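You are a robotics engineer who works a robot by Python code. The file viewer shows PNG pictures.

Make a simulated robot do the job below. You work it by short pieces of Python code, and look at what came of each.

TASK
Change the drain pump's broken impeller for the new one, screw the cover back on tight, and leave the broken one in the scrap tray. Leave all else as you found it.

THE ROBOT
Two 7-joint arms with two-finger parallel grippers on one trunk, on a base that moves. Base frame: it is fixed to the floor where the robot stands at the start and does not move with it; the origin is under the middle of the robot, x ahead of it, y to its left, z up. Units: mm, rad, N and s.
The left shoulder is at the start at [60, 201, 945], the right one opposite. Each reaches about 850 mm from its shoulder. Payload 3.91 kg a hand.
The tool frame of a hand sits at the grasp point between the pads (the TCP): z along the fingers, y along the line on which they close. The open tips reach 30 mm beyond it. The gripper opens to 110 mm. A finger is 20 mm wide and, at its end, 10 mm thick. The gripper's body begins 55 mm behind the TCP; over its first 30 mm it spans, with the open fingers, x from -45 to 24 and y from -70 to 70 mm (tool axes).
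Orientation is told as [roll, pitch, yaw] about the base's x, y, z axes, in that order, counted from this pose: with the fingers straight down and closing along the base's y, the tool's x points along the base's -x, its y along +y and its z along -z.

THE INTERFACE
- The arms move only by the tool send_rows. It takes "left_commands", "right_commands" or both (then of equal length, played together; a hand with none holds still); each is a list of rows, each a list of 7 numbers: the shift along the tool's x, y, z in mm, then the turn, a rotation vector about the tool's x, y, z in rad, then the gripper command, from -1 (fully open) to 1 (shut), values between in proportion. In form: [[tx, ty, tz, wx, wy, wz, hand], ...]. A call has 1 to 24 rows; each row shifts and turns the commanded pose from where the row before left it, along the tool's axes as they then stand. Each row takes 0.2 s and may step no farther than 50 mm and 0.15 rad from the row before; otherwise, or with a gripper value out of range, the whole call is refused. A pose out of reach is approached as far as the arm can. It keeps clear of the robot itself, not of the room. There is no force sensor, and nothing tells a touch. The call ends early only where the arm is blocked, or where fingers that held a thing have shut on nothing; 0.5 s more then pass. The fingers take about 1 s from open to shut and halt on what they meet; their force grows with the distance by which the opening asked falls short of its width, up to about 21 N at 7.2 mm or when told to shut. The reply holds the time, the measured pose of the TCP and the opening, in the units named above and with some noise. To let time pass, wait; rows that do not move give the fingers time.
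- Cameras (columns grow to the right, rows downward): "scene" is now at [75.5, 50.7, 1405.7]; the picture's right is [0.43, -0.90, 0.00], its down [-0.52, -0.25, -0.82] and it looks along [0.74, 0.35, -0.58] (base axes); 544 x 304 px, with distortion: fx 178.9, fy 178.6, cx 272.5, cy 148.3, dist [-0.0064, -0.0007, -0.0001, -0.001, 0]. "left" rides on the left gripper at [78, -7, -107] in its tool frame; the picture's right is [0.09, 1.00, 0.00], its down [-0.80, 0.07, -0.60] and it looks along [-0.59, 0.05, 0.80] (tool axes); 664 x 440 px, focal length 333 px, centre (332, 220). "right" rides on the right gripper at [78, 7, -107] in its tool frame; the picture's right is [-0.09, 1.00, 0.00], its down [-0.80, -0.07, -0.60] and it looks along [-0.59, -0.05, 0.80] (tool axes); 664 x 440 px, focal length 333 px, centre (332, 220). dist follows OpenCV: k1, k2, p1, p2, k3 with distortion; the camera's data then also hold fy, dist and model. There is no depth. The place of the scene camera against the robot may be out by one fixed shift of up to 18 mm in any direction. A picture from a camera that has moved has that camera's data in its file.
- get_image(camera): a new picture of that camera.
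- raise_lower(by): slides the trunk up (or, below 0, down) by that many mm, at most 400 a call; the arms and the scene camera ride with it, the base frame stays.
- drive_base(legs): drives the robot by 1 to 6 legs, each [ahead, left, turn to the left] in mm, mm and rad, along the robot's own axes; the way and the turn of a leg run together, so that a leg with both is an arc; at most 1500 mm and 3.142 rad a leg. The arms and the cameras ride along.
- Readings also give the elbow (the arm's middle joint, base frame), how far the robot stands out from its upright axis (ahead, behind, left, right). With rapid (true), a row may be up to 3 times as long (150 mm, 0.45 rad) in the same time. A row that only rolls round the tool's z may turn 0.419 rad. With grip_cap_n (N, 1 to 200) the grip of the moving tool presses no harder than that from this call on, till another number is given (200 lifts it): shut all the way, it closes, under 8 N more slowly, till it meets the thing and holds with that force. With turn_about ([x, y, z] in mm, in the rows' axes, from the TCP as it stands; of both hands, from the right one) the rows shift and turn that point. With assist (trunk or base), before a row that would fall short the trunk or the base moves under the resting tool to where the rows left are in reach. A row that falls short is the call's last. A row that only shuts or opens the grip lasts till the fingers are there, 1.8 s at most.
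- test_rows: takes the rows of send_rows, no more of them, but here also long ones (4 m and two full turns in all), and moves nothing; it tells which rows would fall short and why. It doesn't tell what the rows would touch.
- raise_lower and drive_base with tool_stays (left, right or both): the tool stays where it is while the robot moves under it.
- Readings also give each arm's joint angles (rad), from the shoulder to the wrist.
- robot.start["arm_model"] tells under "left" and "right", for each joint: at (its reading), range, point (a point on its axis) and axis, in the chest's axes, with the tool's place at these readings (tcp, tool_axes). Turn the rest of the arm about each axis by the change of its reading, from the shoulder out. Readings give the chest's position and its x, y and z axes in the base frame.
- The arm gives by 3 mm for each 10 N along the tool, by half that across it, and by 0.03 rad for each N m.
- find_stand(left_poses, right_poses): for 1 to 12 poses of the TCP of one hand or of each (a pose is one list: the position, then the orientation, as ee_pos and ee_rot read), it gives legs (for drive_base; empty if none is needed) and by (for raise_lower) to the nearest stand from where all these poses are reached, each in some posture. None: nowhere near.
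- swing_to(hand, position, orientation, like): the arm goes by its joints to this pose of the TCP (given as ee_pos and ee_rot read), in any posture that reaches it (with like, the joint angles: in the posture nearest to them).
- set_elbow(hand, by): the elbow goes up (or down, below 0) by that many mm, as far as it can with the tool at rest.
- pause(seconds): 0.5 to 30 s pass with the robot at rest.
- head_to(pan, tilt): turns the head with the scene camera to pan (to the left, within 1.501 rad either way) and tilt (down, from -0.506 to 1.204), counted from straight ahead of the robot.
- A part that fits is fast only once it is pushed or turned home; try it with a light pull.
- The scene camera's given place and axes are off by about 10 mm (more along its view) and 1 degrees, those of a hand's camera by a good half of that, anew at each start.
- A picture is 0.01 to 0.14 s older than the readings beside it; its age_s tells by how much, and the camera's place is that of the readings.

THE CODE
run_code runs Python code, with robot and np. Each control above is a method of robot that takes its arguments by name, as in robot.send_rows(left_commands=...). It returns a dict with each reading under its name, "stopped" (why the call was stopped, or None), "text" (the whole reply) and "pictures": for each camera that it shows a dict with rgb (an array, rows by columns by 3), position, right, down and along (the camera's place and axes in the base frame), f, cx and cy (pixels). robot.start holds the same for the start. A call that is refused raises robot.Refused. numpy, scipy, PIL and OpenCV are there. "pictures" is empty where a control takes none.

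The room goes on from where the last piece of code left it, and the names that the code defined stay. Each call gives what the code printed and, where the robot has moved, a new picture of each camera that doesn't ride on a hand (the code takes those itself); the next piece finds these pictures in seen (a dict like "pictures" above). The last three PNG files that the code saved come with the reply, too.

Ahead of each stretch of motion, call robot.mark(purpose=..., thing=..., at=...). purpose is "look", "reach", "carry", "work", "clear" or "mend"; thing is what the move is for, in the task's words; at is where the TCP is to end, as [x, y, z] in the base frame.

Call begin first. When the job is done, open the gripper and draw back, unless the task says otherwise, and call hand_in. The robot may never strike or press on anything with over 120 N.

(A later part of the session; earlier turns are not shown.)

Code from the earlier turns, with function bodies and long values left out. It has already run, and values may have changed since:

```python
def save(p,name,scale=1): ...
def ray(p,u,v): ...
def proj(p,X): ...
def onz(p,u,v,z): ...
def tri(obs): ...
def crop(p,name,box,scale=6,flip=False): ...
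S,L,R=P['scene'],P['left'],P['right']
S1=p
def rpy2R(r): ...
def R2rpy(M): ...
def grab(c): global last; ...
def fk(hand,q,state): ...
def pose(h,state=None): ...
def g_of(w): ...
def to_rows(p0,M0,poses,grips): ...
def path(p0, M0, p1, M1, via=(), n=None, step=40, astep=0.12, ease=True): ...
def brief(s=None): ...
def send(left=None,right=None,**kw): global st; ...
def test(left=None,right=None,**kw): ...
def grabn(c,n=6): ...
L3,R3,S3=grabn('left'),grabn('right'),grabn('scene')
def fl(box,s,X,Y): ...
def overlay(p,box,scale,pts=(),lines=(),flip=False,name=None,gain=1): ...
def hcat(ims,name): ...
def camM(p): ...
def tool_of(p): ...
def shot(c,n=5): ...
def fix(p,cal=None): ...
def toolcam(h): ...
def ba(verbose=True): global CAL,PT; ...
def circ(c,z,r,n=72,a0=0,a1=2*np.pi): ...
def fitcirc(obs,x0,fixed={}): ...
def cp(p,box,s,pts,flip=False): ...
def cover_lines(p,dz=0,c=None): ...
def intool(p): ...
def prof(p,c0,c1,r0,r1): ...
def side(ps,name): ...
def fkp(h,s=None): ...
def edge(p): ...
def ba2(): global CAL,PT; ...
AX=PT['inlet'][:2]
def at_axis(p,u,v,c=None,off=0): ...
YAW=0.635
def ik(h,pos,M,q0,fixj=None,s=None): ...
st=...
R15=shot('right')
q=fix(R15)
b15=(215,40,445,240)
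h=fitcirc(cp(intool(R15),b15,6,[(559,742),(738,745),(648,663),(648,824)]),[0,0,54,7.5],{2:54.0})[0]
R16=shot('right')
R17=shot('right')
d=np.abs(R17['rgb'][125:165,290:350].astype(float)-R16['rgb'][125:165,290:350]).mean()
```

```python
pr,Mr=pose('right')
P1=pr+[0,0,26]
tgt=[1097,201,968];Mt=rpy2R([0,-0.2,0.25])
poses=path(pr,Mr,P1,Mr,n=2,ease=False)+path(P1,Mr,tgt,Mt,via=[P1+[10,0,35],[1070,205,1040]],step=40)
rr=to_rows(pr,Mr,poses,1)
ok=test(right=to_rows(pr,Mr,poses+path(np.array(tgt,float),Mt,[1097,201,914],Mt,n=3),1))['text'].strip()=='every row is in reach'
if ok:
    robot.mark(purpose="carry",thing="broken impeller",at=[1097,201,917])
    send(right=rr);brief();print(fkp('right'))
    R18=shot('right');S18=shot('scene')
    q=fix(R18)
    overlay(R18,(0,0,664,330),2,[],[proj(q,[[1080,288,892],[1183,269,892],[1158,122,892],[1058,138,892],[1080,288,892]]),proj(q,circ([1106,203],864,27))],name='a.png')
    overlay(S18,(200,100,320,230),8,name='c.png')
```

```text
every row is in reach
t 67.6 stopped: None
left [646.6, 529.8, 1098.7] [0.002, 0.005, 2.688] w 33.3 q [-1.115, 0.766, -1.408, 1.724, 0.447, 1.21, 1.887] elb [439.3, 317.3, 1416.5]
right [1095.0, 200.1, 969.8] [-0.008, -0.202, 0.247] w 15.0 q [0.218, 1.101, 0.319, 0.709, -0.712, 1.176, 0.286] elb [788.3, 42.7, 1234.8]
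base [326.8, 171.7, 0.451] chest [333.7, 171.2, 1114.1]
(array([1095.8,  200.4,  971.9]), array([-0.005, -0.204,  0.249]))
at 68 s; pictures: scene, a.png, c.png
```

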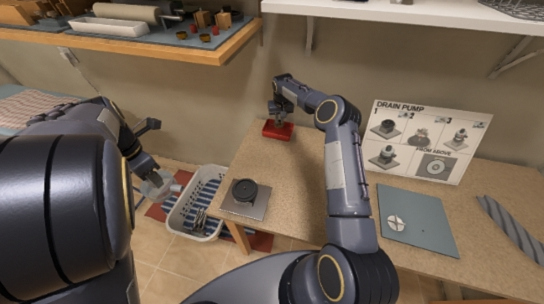

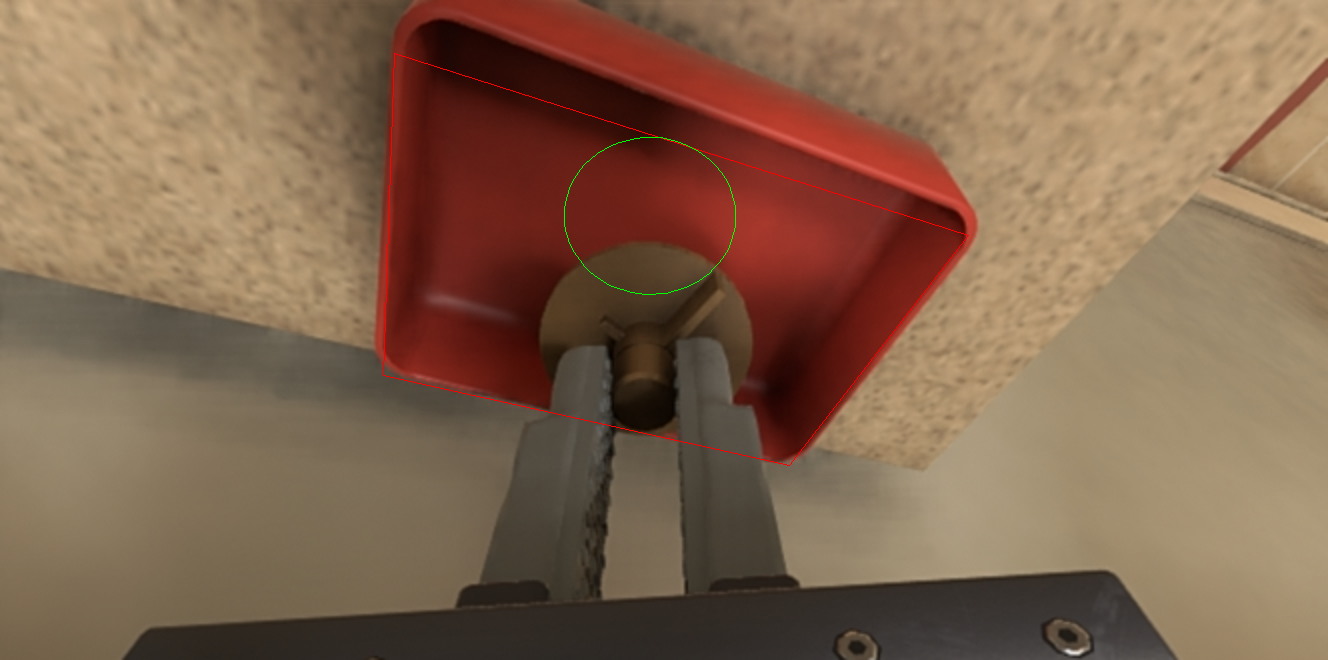

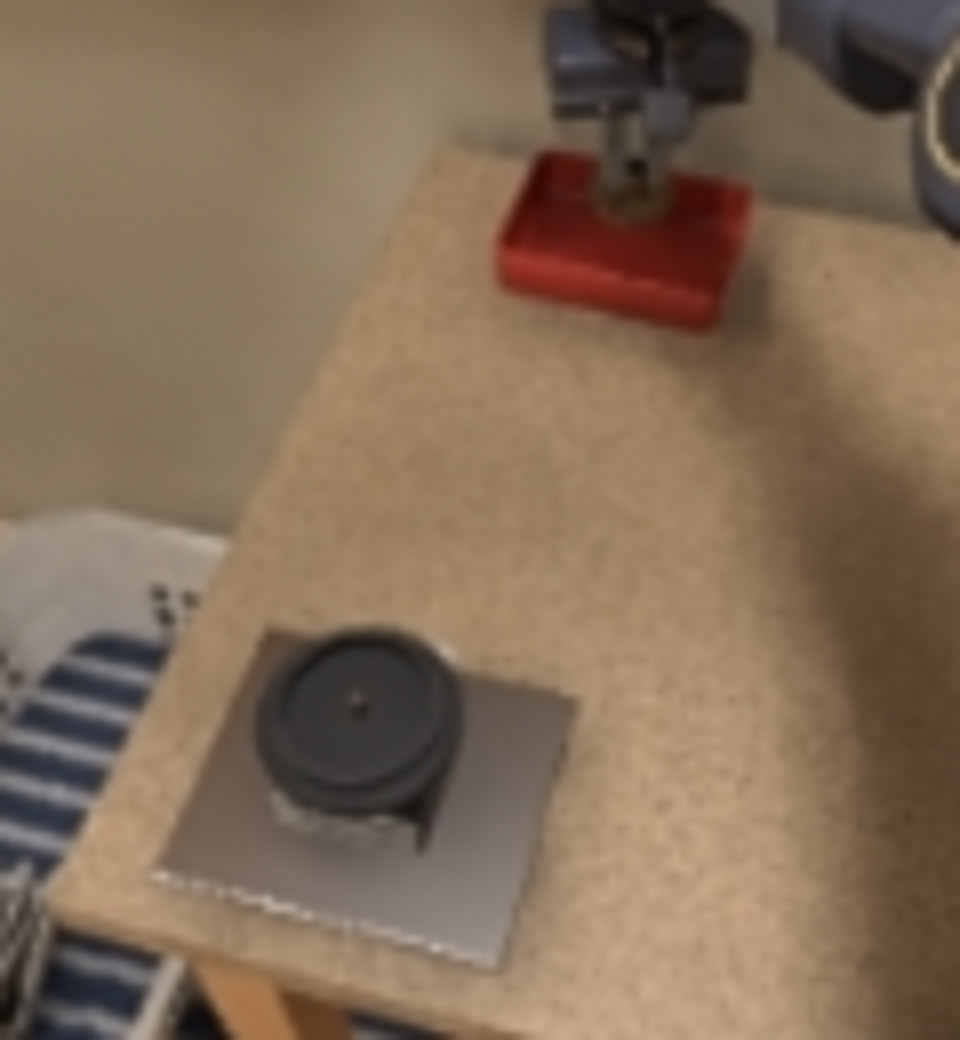

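```python
NI=onz(fix(S3),360+35.5,170+52.9,868);print(NI,onz(fix(R),391/2,524/2,868),onz(fix(S1),1103/3,208/3,868))
pr,Mr=pose('right')
tgt=np.array([1095,201,914.5]);Mt=rpy2R([0,-0.13,0.25])
poses=path(pr,Mr,tgt,Mt,n=5)
rr=to_rows(pr,Mr,poses,1)+[[0,0,0,0,0,0,g_of(40)]]
if test(right=rr)['text'].strip()=='every row is in reach':
    send(right=rr);brief()
    R19=shot('right');overlay(R19,(150,40,510,300),3,name='b.png',gain=1.4)
    pr,Mr=pose('right')
    tgt=[float(NI[0]),float(NI[1]),960];Mt=rpy2R([0,0,YAW])
    P1=pr+[-3,0,35]
    poses=path(pr,Mr,P1,Mr,n=2,ease=False)+path(P1,Mr,tgt,Mt,via=[P1+[-30,0,70],[790,60,1060],[NI[0],NI[1]+30,1050]],step=44)
    print(np.array([p for p,_ in poses]).round())
    rr=to_rows(pr,Mr,poses,g_of(40))
    if not st['stopped'] and test(right=rr)['text'].strip()=='every row is in reach':
        robot.mark(purpose="reach",thing="new impeller",at=[float(NI[0]),float(NI[1]),912])
        send(right=rr);brief();print(fkp('right'))
        R20=shot('right');S20=shot('scene');print(tool_of(R20)[0],R2rpy(tool_of(R20)[1]))
        overlay(R20,(215,40,445,240),6,name='a.png')
        overlay(S20,(200,100,320,230),6,name='c.png')
```

```text
[ 675.898 -256.653  868.   ] [ 680.647 -250.69   868.   ] [ 674.89  -258.406  868.   ]
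every row is in reach
t 69.3 stopped: None
left [646.6, 529.8, 1098.7] [0.002, 0.005, 2.688] w 33.3 q [-1.115, 0.768, -1.408, 1.726, 0.449, 1.206, 1.885] elb [441.3, 316.5, 1418.6]
right [1098.4, 202.2, 914.7] [0.007, -0.134, 0.258] w 39.6 q [0.243, 1.25, 0.358, 0.576, -0.733, 1.213, 0.234] elb [799.6, 51.0, 1193.2]
base [326.8, 171.7, 0.451] chest [332.5, 170.0, 1114.8]
[[1097.  202.  932.]
 [1095.  202.  950.]
 [1083.  199.  966.]
 [1050.  183.  987.]
 [1015.  163. 1001.]
 [ 981.  139. 1012.]
 [ 948.  114. 1020.]
 [ 916.   86. 1026.]
 [ 885.   58. 1030.]
 [ 856.   27. 1033.]
 [ 827.   -4. 1035.]
 [ 800.  -37. 1035.]
 [ 774.  -70. 1034.]
 [ 750. -105. 1030.]
 [ 728. -141. 1025.]
 [ 707. -177. 1016.]
 [ 690. -213. 1002.]
 [ 678. -246.  978.]
 [ 676. -257.  960.]]
every row is in reach
t 73.6 stopped: None
left [645.9, 528.1, 1099.5] [0.002, 0.005, 2.688] w 33.3 q [-1.108, 0.77, -1.405, 1.719, 0.449, 1.211, 1.885] elb [440.8, 319.9, 1411.6]
right [672.3, -256.3, 960.4] [-0.002, 0.003, 0.626] w 39.6 q [1.194, 0.117, -0.178, 2.046, -0.087, 0.639, -1.482] elb [547.7, -114.1, 1418.6]
base [326.8, 171.8, 0.451] chest [331.5, 169.3, 1114.2]
(array([ 671.4, -256.7,  960.6]), array([0.002, 0.003, 0.626]))
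[ 671.975 -254.897  960.28 ] [0.002 0.004 0.625]
at 74 s; pictures: scene, b.png, a.png, c.png
```

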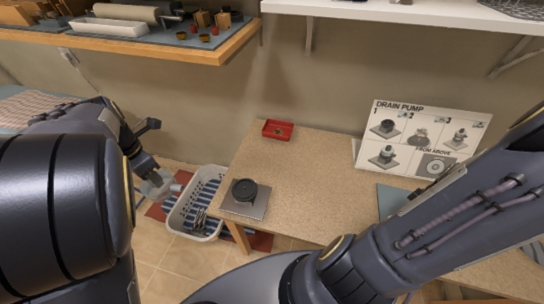

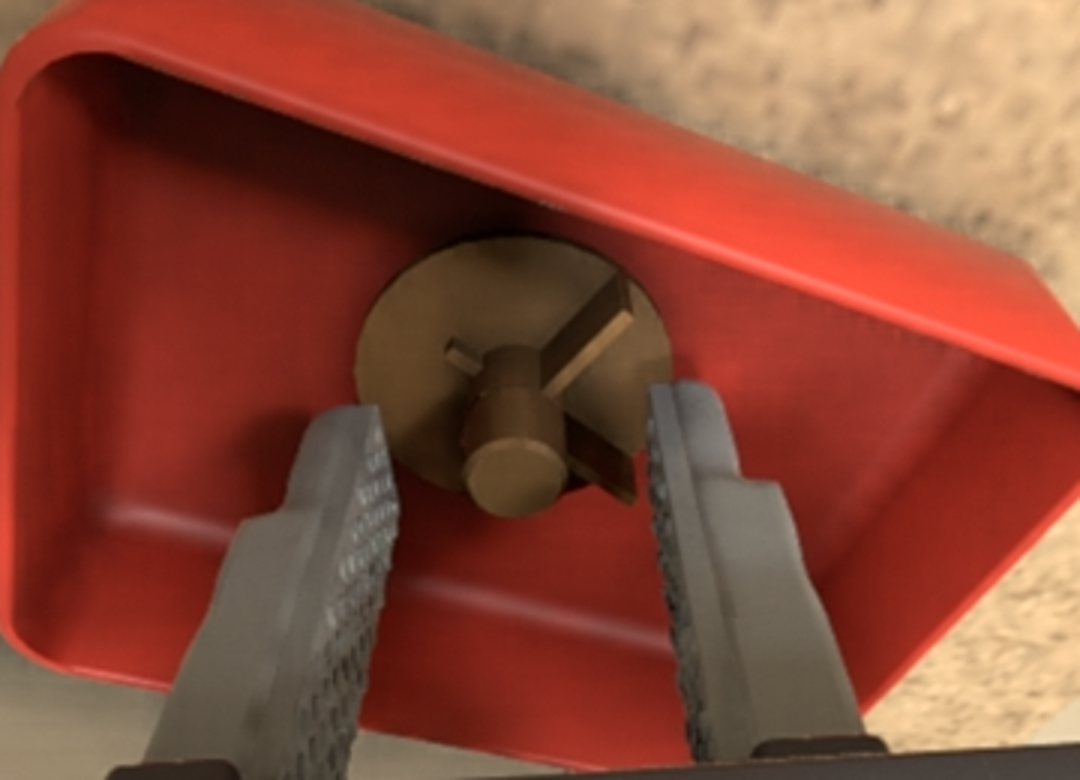

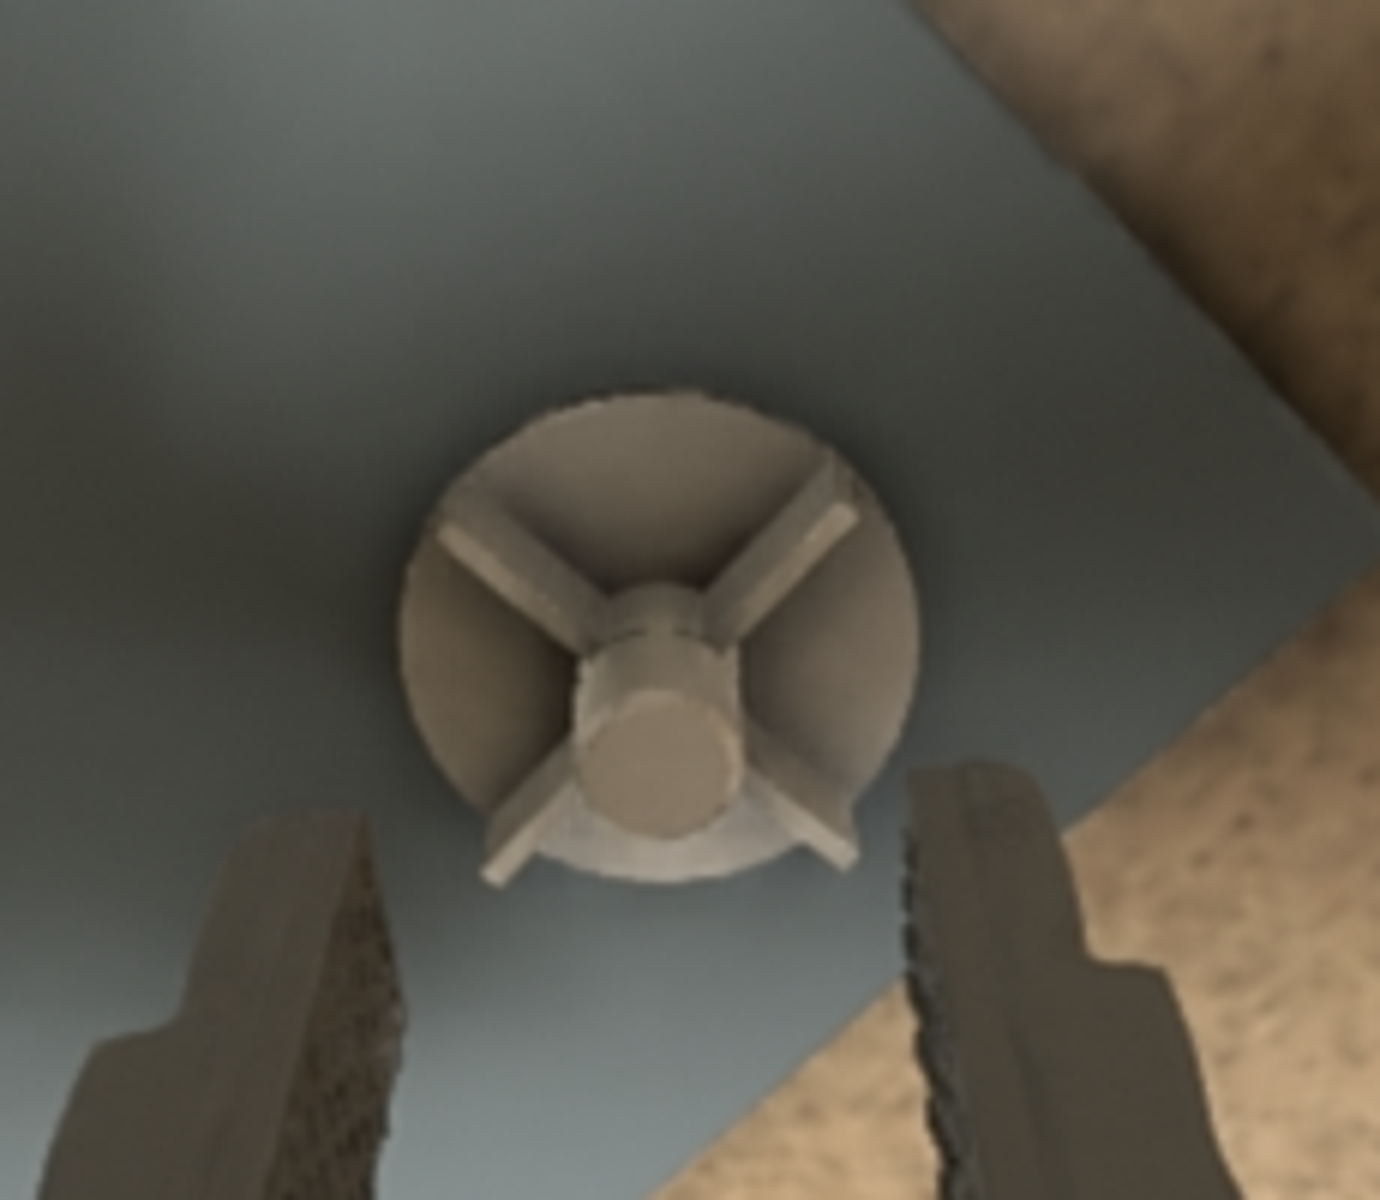

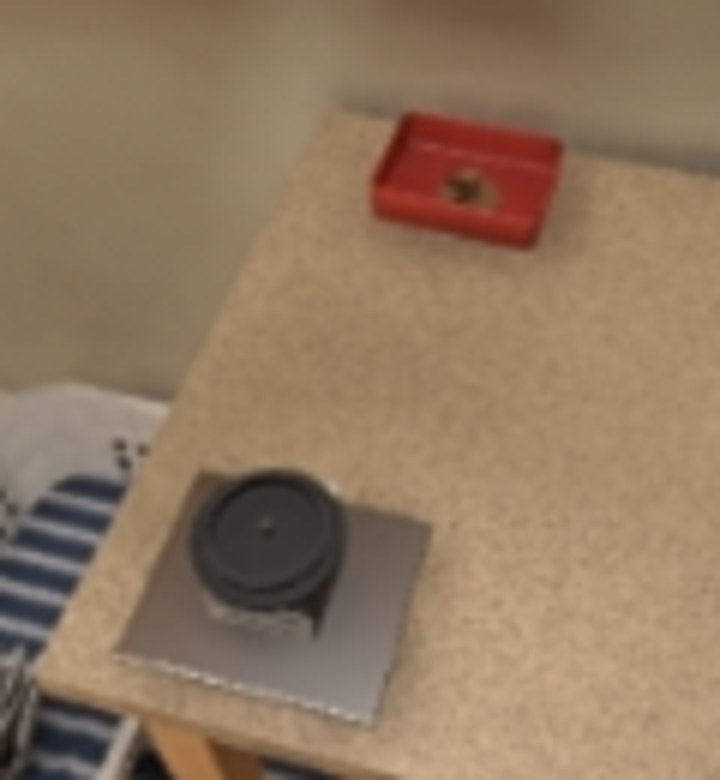

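```python
from scipy.ndimage import map_coordinates,gaussian_filter
def edgefit(p,x0,arcs,fixed={},w=2.0,sign=0,tool=True,it=3):
    q0=intool(p) if tool else p;q=fix(q0);im=p['rgb'].astype(float);x=np.array(x0,float)
    for k in range(it):
        obs=[]
        for a0,a1 in arcs:
            for a in np.radians(np.arange(a0,a1,3)):
                rs=x[3]+np.linspace(-w,w,61)
                uv=proj(q,np.stack([x[0]+rs*np.cos(a),x[1]+rs*np.sin(a),np.full(61,x[2])],1))
                v=np.stack([map_coordinates(im[...,c],[uv[:,1]-.5,uv[:,0]-.5],order=1) for c in range(3)],1)
                g=np.gradient(gaussian_filter(v,(3,0),mode='nearest'),axis=0)
                s=np.linalg.norm(g,axis=1) if sign==0 else sign*g.sum(1)
                i=int(np.argmax(s))
                if 2<i<58:obs.append((q0,*uv[i]))
        x,r=fitcirc(obs,x,fixed);keep=np.abs(r)<max(0.25,2.5*np.std(r))
        obs=[o for o,k_ in zip(obs,keep) if k_];x,r=fitcirc(obs,x,fixed);w=max(1.0,w*0.6)
    return x,round(float(np.std(r)),2),len(obs)
darcs=[(-35,35),(58,112),(-112,-58),(155,205)]
D15=edgefit(R15,[1,0,79,26.8],darcs,{2:79.0},sign=-1);print('old disc at hover',D15)
RD=D15[0][3]
print('old disc gripped',edgefit(R16,[0,0,43.5,RD],[(-110,35),(58,110),(168,192)],{3:RD},sign=-1))
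print('old disc pulled',edgefit(R17,[0,0,43.5,RD],[(-110,35),(58,110),(168,192)],{3:RD},sign=-1))
x0=fitcirc(cp(intool(R20),b15,6,[(399,635),(919,640),(660,392),(660,883)]),[0,0,90,RD],{3:RD})[0];print(x0)
D20=edgefit(R20,x0,darcs,{3:RD},sign=-1);print('new disc',D20)
print('new hub',fitcirc(cp(intool(R20),b15,6,[(574,765),(745,765),(660,690),(660,841)]),[0,0,65,7.8],{2:D20[0][2]-25}))
def vane(p,box,s,X,Y,c,z):
    v=onz(fix(intool(p)),box[0]+X/s,box[1]+Y/s,z)[:2]-c[:2];return np.degrees(np.arctan2(v[1],v[0])).round(1),np.linalg.norm(v).round(1)
print([vane(R15,b15,6,X,Y,D15[0],68.5) for X,Y in((842,465),(857,846))])
print([vane(R20,b15,6,X,Y,D20[0],D20[0][2]-10.5) for X,Y in((850,509),(851,862),(444,528),(490,882))])
```

```text
old disc at hover (array([ 0.8 , -0.25, 79.  , 26.65]), 0.11, 77)
old disc gripped (array([ 0.19,  0.1 , 44.43, 26.65]), 0.11, 74)
old disc pulled (array([ 0.28,  0.11, 44.21, 26.65]), 0.12, 74)
[-5.37  0.03 86.65 26.65]
new disc (array([-5.78,  0.05, 87.61, 26.65]), 0.14, 75)
new hub (array([-5.45,  0.28, 62.61,  7.85]), array([ 0.1,  0.1, -0.1, -0.1]))
[(np.float64(45.5), np.float64(26.4)), (np.float64(136.3), np.float64(27.1))]
[(np.float64(47.6), np.float64(26.5)), (np.float64(137.6), np.float64(26.9)), (np.float64(-43.4), np.float64(26.6)), (np.float64(-134.0), np.float64(27.2))]
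at 74 s; pictures: none, as the robot has not moved
```

```python
robot.mark(purpose="reach",thing="new impeller",at=[677,-252,917])
send(right=[[-3.5,0,10,0,0,0.013,g_of(30)],[-2.5,0,15,0,0,0.013,g_of(28)],[0,0,12,0,0,0,g_of(28)],[0,0,6.3,0,0,0,g_of(28)]])
R21=shot('right');D21=edgefit(R21,[0.2,0.1,44.4,RD],[(-35,35),(58,85),(-85,-58),(160,200)],{3:RD},sign=-1);print(D21)
e=D21[0][:3]-[0.2,0.1,44.3]
overlay(R21,(200,50,460,290),4,[],[proj(fix(toolcam('right')),circ(D21[0],D21[0][2],RD))],name='b.png',gain=1.3)
if np.abs(e).max()<2.0 and D21[1]<0.25:
    rows=[[float(e[0]),float(e[1]),float(e[2]),0,0,0,g_of(22)]] if np.abs(e).max()>0.8 else []
    send(right=rows+[[0,0,0,0,0,0,1]]);brief();print(fkp('right'))
    R22=shot('right');D22=edgefit(R22,[0.2,0.1,44.4,RD],[(-35,35),(58,110),(-110,-58),(168,192)],{3:RD},sign=-1);print(D22)
    overlay(R22,(200,50,460,290),5,name='a.png',gain=1.3)
```

```text
(array([ 1.26, -0.06, 45.44, 26.65]), 0.11, 55)
t 75.7 stopped: None
left [646.0, 528.1, 1099.5] [0.002, 0.005, 2.688] w 33.3 q [-1.108, 0.771, -1.403, 1.721, 0.45, 1.21, 1.885] elb [439.1, 319.5, 1415.9]
right [677.5, -252.5, 915.2] [-0.001, 0.002, 0.602] w 14.9 q [1.276, 0.243, -0.087, 2.058, -0.108, 0.501, -1.424] elb [572.7, -140.5, 1392.4]
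base [326.8, 171.8, 0.451] chest [331.5, 169.3, 1114.7]
(array([ 676.6, -253.5,  916.7]), array([ 0.001, -0.001,  0.603]))
(array([ 0.38, -0.06, 44.2 , 26.65]), 0.13, 67)
at 76 s; pictures: scene, b.png, a.png
```

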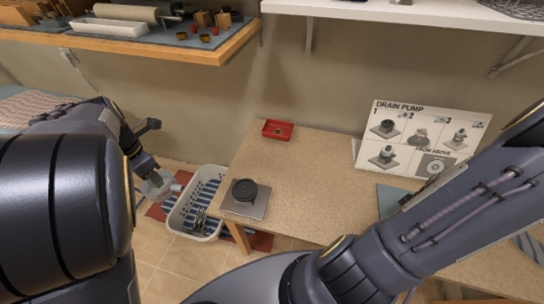

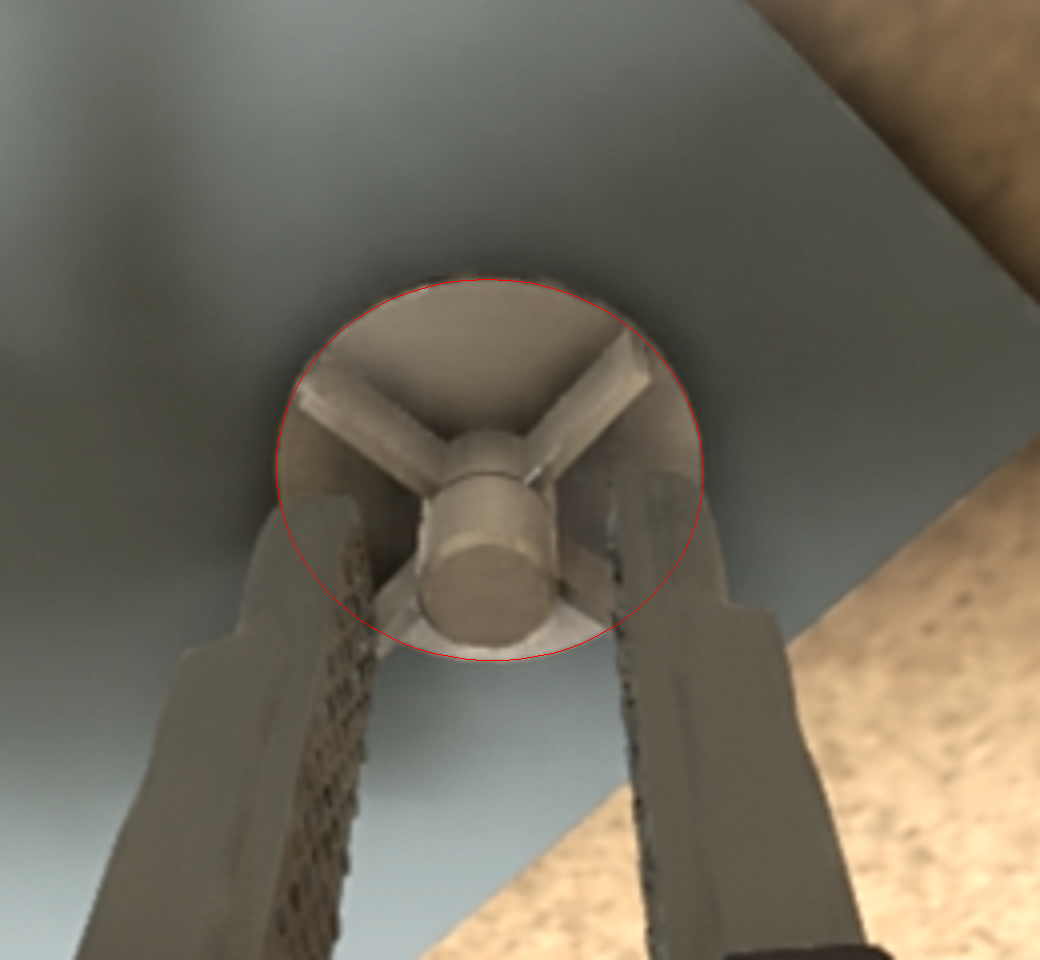

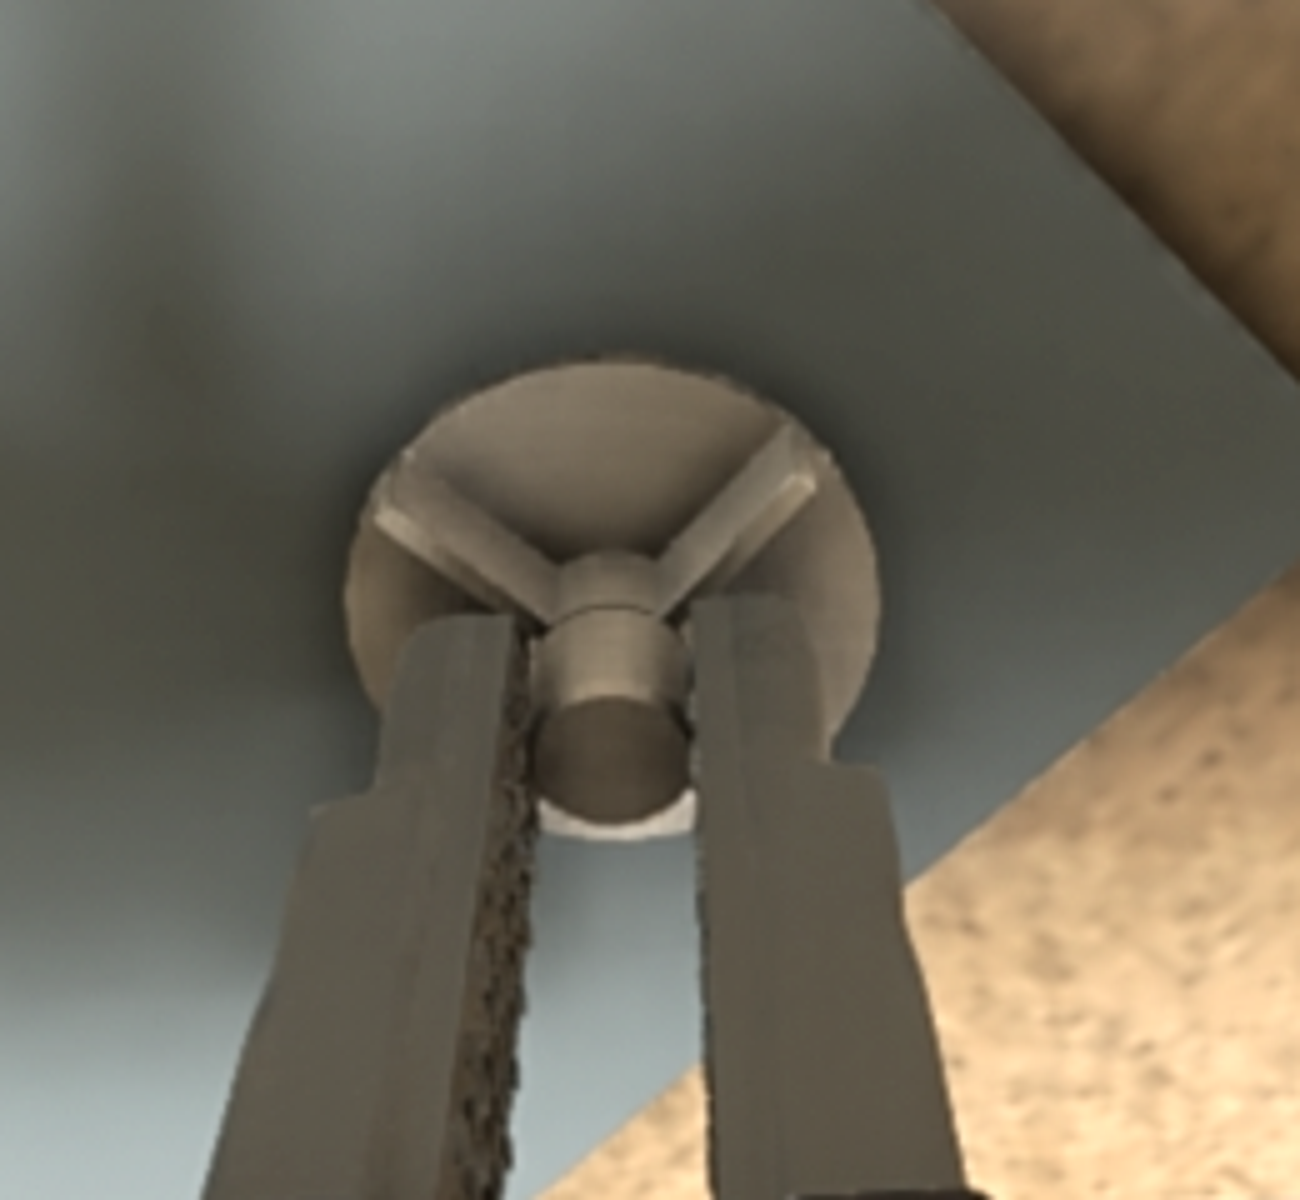

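```python
pr,Mr=tool_of(R22);pr=(pr+pose('right')[0])/2
P1=pr+[0,0,20];tgt=[716.8,295.6,1018];Mt=rpy2R([0,0,0.637])
poses=path(pr,Mr,P1,Mr,n=1,ease=False)+path(P1,Mr,tgt,Mt,via=[P1+[10,0,130],[900,20,1070],[722,270,1085]],step=42)
rr=to_rows(pr,Mr,poses,1);print(np.array([p for p,_ in poses]).round())
if test(right=rr)['text'].strip()=='every row is in reach':
    robot.mark(purpose="carry",thing="new impeller",at=[716.8,295.6,992.5])
    send(right=rr[:-2]);brief();REST=rr[-2:]
    R23=shot('right');print(tool_of(R23)[0],R2rpy(tool_of(R23)[1]),fkp('right'),poses[-3][0],R2rpy(poses[-3][1]))
    overlay(R23,(250,30,520,260),5,name='a.png',gain=1.3)
```

```text
[[ 678. -253.  936.]
 [ 681. -250.  955.]
 [ 695. -232.  987.]
 [ 713. -204. 1009.]
 [ 730. -171. 1025.]
 [ 744. -136. 1037.]
 [ 757.  -99. 1046.]
 [ 766.  -61. 1053.]
 [ 773.  -22. 1058.]
 [ 777.   18. 1061.]
 [ 778.   58. 1063.]
 [ 776.   98. 1064.]
 [ 771.  137. 1064.]
 [ 762.  176. 1061.]
 [ 751.  214. 1057.]
 [ 737.  251. 1049.]
 [ 722.  284. 1033.]
 [ 717.  296. 1018.]]
every row is in reach
t 80.0 stopped: None
left [646.0, 529.0, 1099.4] [0.002, 0.005, 2.688] w 33.3 q [-1.112, 0.77, -1.407, 1.723, 0.449, 1.21, 1.887] elb [439.5, 319.7, 1412.0]
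right [737.0, 251.1, 1050.5] [0.005, 0.007, 0.636] w 14.9 q [0.099, 0.49, 0.628, 1.89, -0.653, 1.131, 0.682] elb [664.2, -23.7, 1386.5]
base [326.8, 171.8, 0.451] chest [331.7, 169.9, 1114.4]
[ 735.82   251.467 1049.063] [0.004 0.008 0.635] (array([ 734.8,  250.2, 1050.6]), array([0.004, 0.005, 0.636])) [ 737.061  250.793 1048.861] [0.    0.    0.634]
at 80 s; pictures: scene, a.png
```

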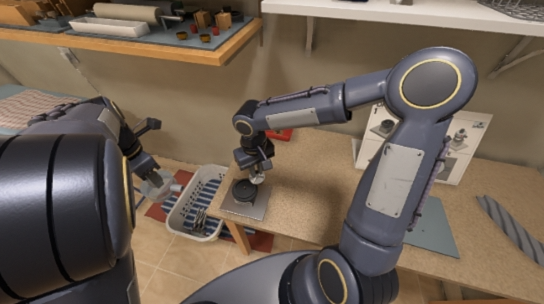

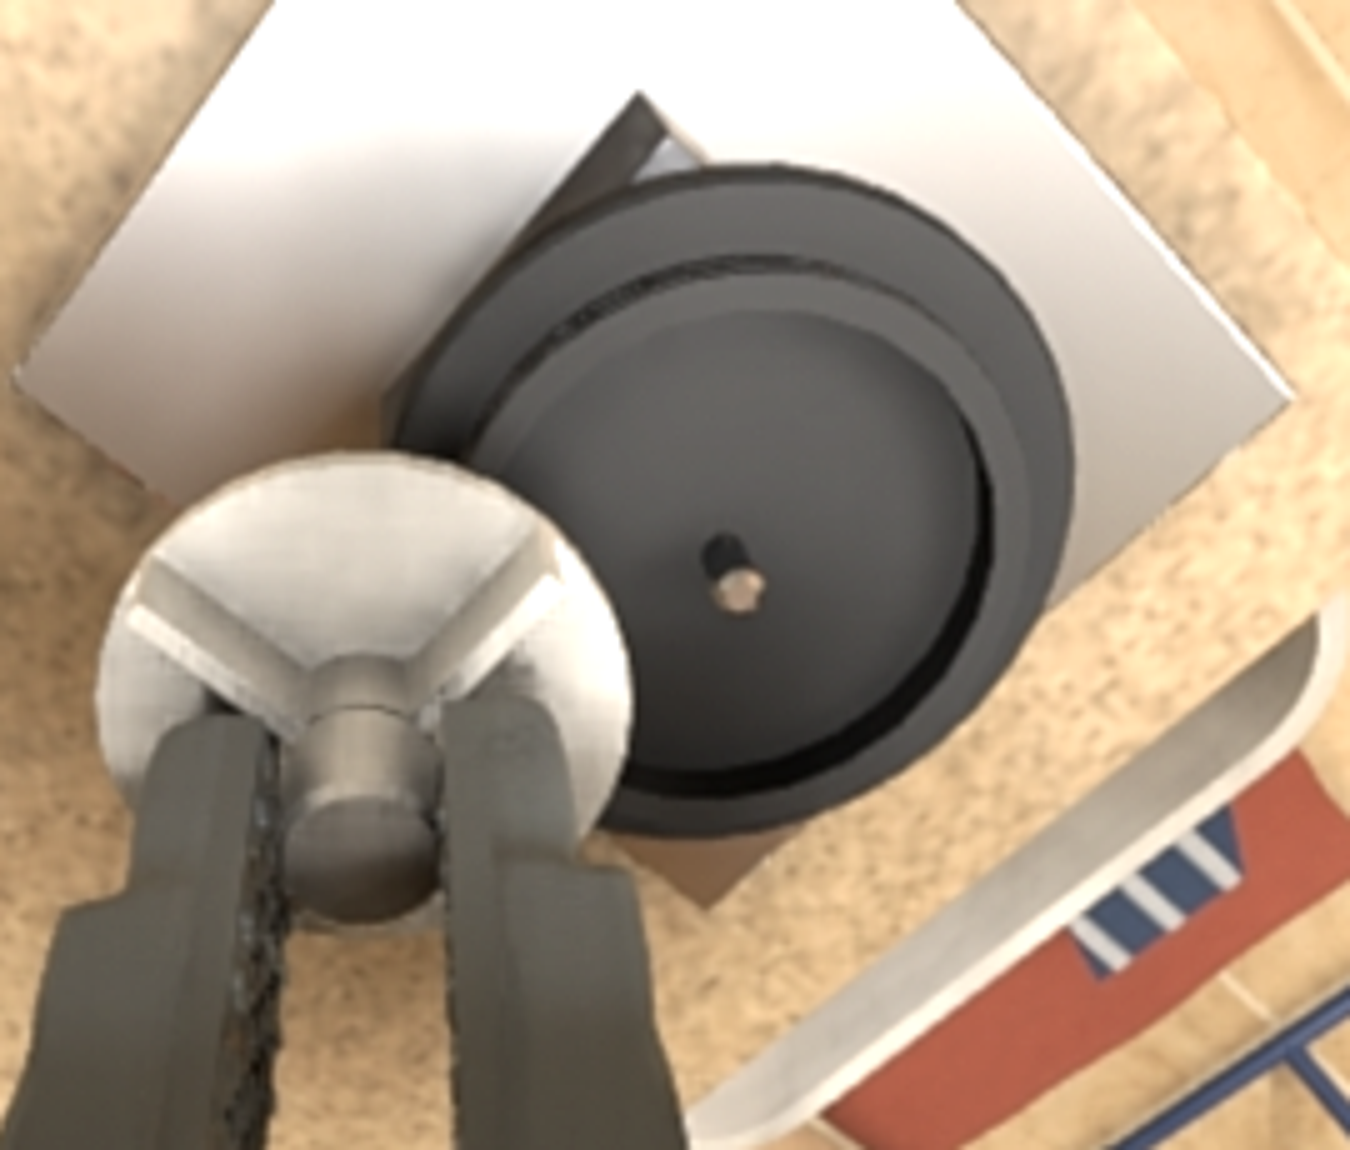

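```python
farcs=[(-110,-22),(14,110)]
F15=edgefit(R15,[0.8,-0.2,88,46.3],farcs,{2:88.0},sign=1);print('F15',F15);RF=F15[0][3]
F16=edgefit(R16,[0.2,0,53,RF],farcs,{3:RF},sign=1);F17=edgefit(R17,[0.2,0,63,RF],farcs,{3:RF},sign=1);print(F16,F17)
print('shaft top',at_axis(R23,250+740/5,30+593/5),'base',at_axis(R23,250+723/5,30+555/5))
pr=np.array([735.9,251.2,1049.7]);Mr=rpy2R([0.004,0.007,0.636])
tgt=[716.8,295.4,1014];Mt=rpy2R([0.001,0.002,0.637])
send(right=to_rows(pr,Mr,path(pr,Mr,tgt,Mt,via=[[717,295,1045]],n=4),1));brief();print(fkp('right'))
R24=shot('right');print(tool_of(R24)[0],R2rpy(tool_of(R24)[1]))
def flange(p):
    t,M=tool_of(p);c=M.T@(np.r_[AX,940]-t)
    return edgefit(p,[*c,RF],farcs,{3:RF},sign=1,w=3)
def disc(p): return edgefit(p,[0.2,0.1,44.4,RD],[(-35,35),(58,110),(-110,-58),(168,192)],{3:RD},sign=-1)
F24,D24=flange(R24),disc(R24);print(F24,D24)
q=fix(toolcam('right'))
overlay(R24,(200,40,460,280),5,[],[proj(q,circ(F24[0],F24[0][2],RF)),proj(q,circ(D24[0],D24[0][2],RD))],name='a.png')
```

```text
F15 (array([ 0.14, -0.37, 88.  , 46.78]), 0.22, 62)
(array([-0.37, -0.01, 53.  , 46.78]), 0.26, 61) (array([-0.71,  0.2 , 62.43, 46.78]), 0.25, 61)
shaft top [717.23  295.228 956.035] base [717.367 295.143 943.67 ]
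t 81.2 stopped: None
left [646.0, 529.1, 1099.3] [0.002, 0.005, 2.688] w 33.3 q [-1.112, 0.77, -1.407, 1.724, 0.449, 1.208, 1.885] elb [439.5, 319.7, 1412.0]
right [716.8, 295.8, 1010.6] [0.001, 0.001, 0.633] w 14.9 q [-0.019, 0.646, 0.593, 1.878, -0.756, 1.061, 0.86] elb [696.0, 24.0, 1365.7]
base [326.9, 171.7, 0.451] chest [331.8, 170.1, 1114.8]
(array([ 715.8,  293.6, 1012.1]), array([-0.   , -0.001,  0.635]))
[ 717.175  296.338 1012.757] [ 0.002 -0.001  0.634]
(array([-0.66,  0.14, 72.17, 46.78]), 0.25, 62) (array([ 1.42,  0.14, 42.91, 26.65]), 0.33, 68)
at 81 s; pictures: scene, a.png
```

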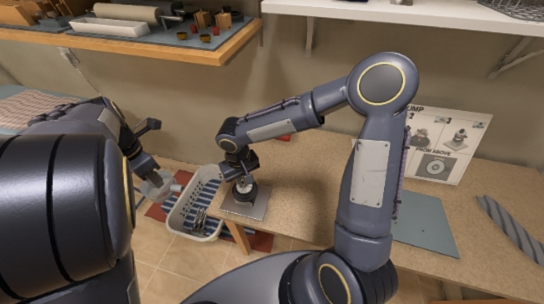

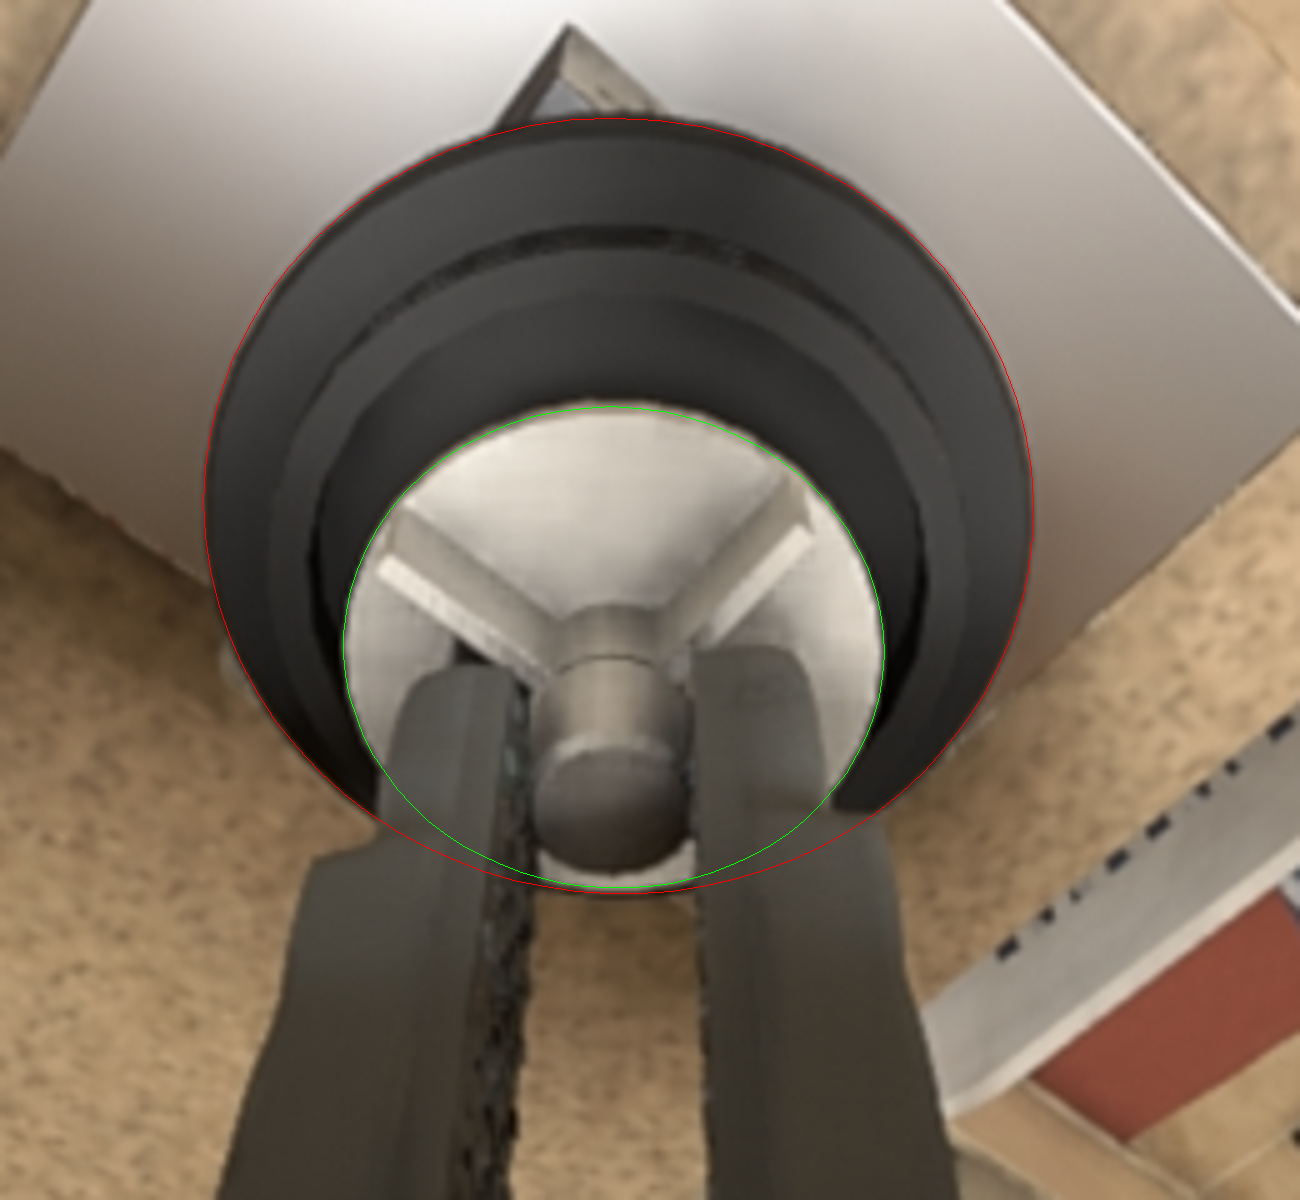

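```python
robot.mark(purpose="work",thing="new impeller",at=[716.8,295.6,992.5])
send(right=[[0,0,d,0,0,0,1] for d in (5,4,3,3)])
R25=shot('right');F25=flange(R25);print(F25,disc(R25),fkp('right'),st['right_ee_pos'],st['right_gripper_width'])
if F25[0][2]<59.3 and not st['stopped']:
    send(right=[[0,0,d,0,0,0,1] for d in (3,3,2,2,0)])
    R26=shot('right');print(flange(R26),disc(R26),fkp('right'),st['right_ee_pos'],st['right_gripper_width'])
    hcat([overlay(p,(220,50,430,260),4,gain=1.2) for p in (R16,R26)],'a.png')
else: hcat([overlay(p,(220,50,430,260),4,gain=1.2) for p in (R16,R25)],'a.png')
```

```text
(array([-0.33,  0.18, 58.63, 46.78]), 0.26, 61) (array([ 0.51,  0.02, 43.77, 26.65]), 0.1, 66) (array([716.2, 294.2, 999.2]), array([ 0.001, -0.001,  0.634])) [717.0, 295.0, 998.2] 14.9
(array([-0.14, -0.01, 52.79, 46.78]), 0.26, 62) (array([ 0.53,  0.11, 43.86, 26.65]), 0.11, 66) (array([714.8, 294.3, 993.4]), array([-0.   , -0.   ,  0.635])) [718.0, 296.1, 991.7] 14.9
at 83 s; pictures: scene, a.png
```

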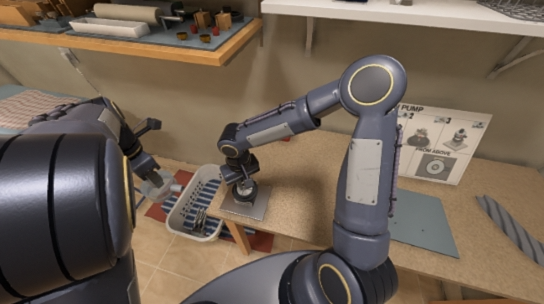

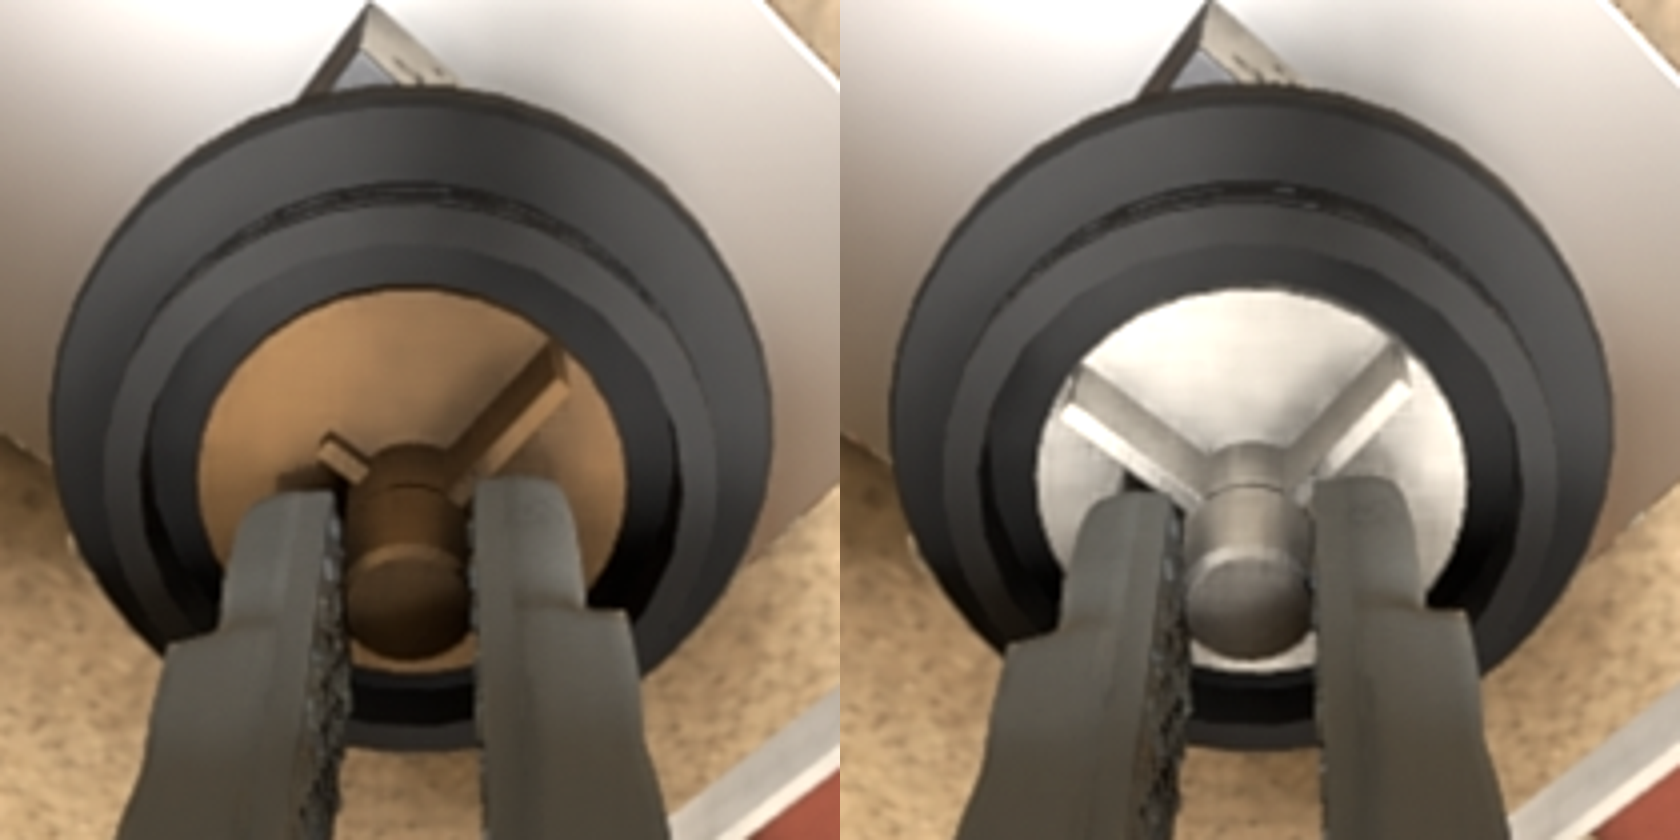

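```python
robot.mark(purpose="work",thing="new impeller",at=[716.8,295.6,993])
send(right=[[0,0,-d,0,0,0,1] for d in (4,2.3,1.2)])
R27=shot('right');print(flange(R27),disc(R27),fkp('right'),st['right_ee_pos'],st['right_gripper_width'])
hcat([overlay(p,(220,50,430,260),4,gain=1.2) for p in (R26,R27)],'a.png')
```

```text
(array([-0.14, -0.01, 52.78, 46.78]), 0.28, 62) (array([ 0.51,  0.14, 43.89, 26.65]), 0.11, 67) (array([716.1, 294. , 993. ]), array([0.001, 0.001, 0.633])) [718.1, 296.1, 991.7] 14.9
at 84 s; pictures: scene, a.png
```

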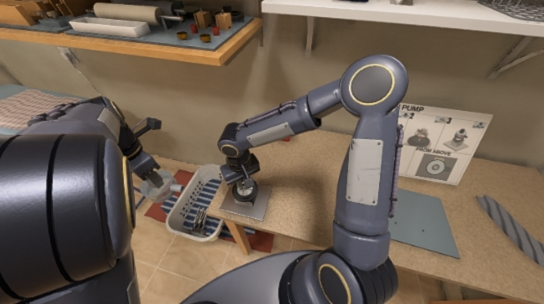

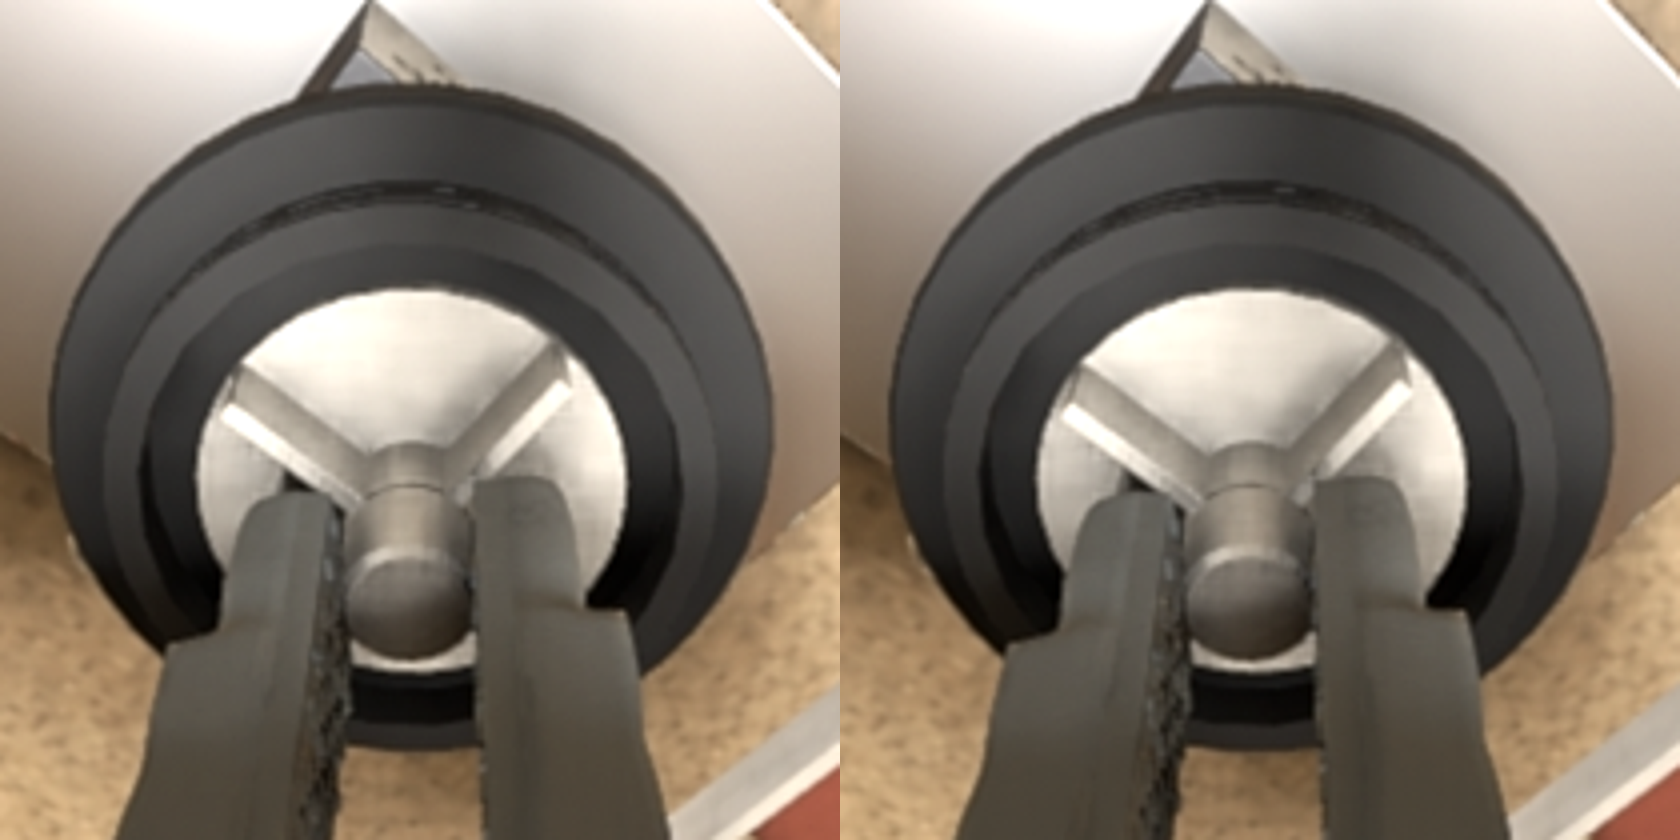

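```python
tgt=[785,130,1000];Mt=rpy2R([0,-0.55,1.96])
pr,Mr=pose('right');pr=pr+[0,0,1.5]
P1=pr+[0,0,25]
poses=path(pr,Mr,P1,Mr,n=2,ease=False)+path(P1,Mr,tgt,Mt,via=[P1+[0,-10,45],[770,170,1050]],step=40,astep=0.145)
rr=to_rows(pr,Mr,poses,[g_of(40)]*2+[g_of(100)]*(len(poses)-2))
if test(right=rr)['text'].strip()=='every row is in reach':
    robot.mark(purpose="clear",thing="new impeller",at=tgt)
    send(right=[[0,0,0,0,0,0,g_of(34)]])
    R28=shot('right');print(flange(R28),edgefit(R28,[0.2,0.1,45,RD],[(-35,35),(58,85),(-85,-58),(160,200)],{3:RD},sign=-1),st['right_ee_pos'])
    send(right=rr);brief()
    R29=shot('right');c=proj(fix(R29),[*AX,950]);print(c)
    B29=(int(c[0])-65,int(c[1])-50,int(c[0])+65,int(c[1])+50)
    overlay(R29,B29,11,flip=True,gain=1.2,name='a.png')
```

```text
every row is in reach
(array([ 0.22, -0.01, 55.83, 46.78]), 0.24, 62) (array([ 0.74,  0.05, 47.1 , 26.65]), 0.11, 53) [716.6, 295.5, 995.6]
t 88.6 stopped: None
left [646.4, 528.6, 1098.7] [0.002, 0.005, 2.688] w 33.3 q [-1.11, 0.77, -1.405, 1.723, 0.449, 1.21, 1.887] elb [438.9, 318.3, 1415.2]
right [785.5, 128.6, 1001.6] [-0.005, -0.548, 1.96] w 99.6 q [1.211, 0.63, 1.173, 1.983, -0.475, 0.927, -1.344] elb [652.1, -194.7, 1308.3]
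base [326.8, 171.7, 0.451] chest [332.1, 169.9, 1115.0]
[336.204 244.386]
at 89 s; pictures: scene, a.png
```

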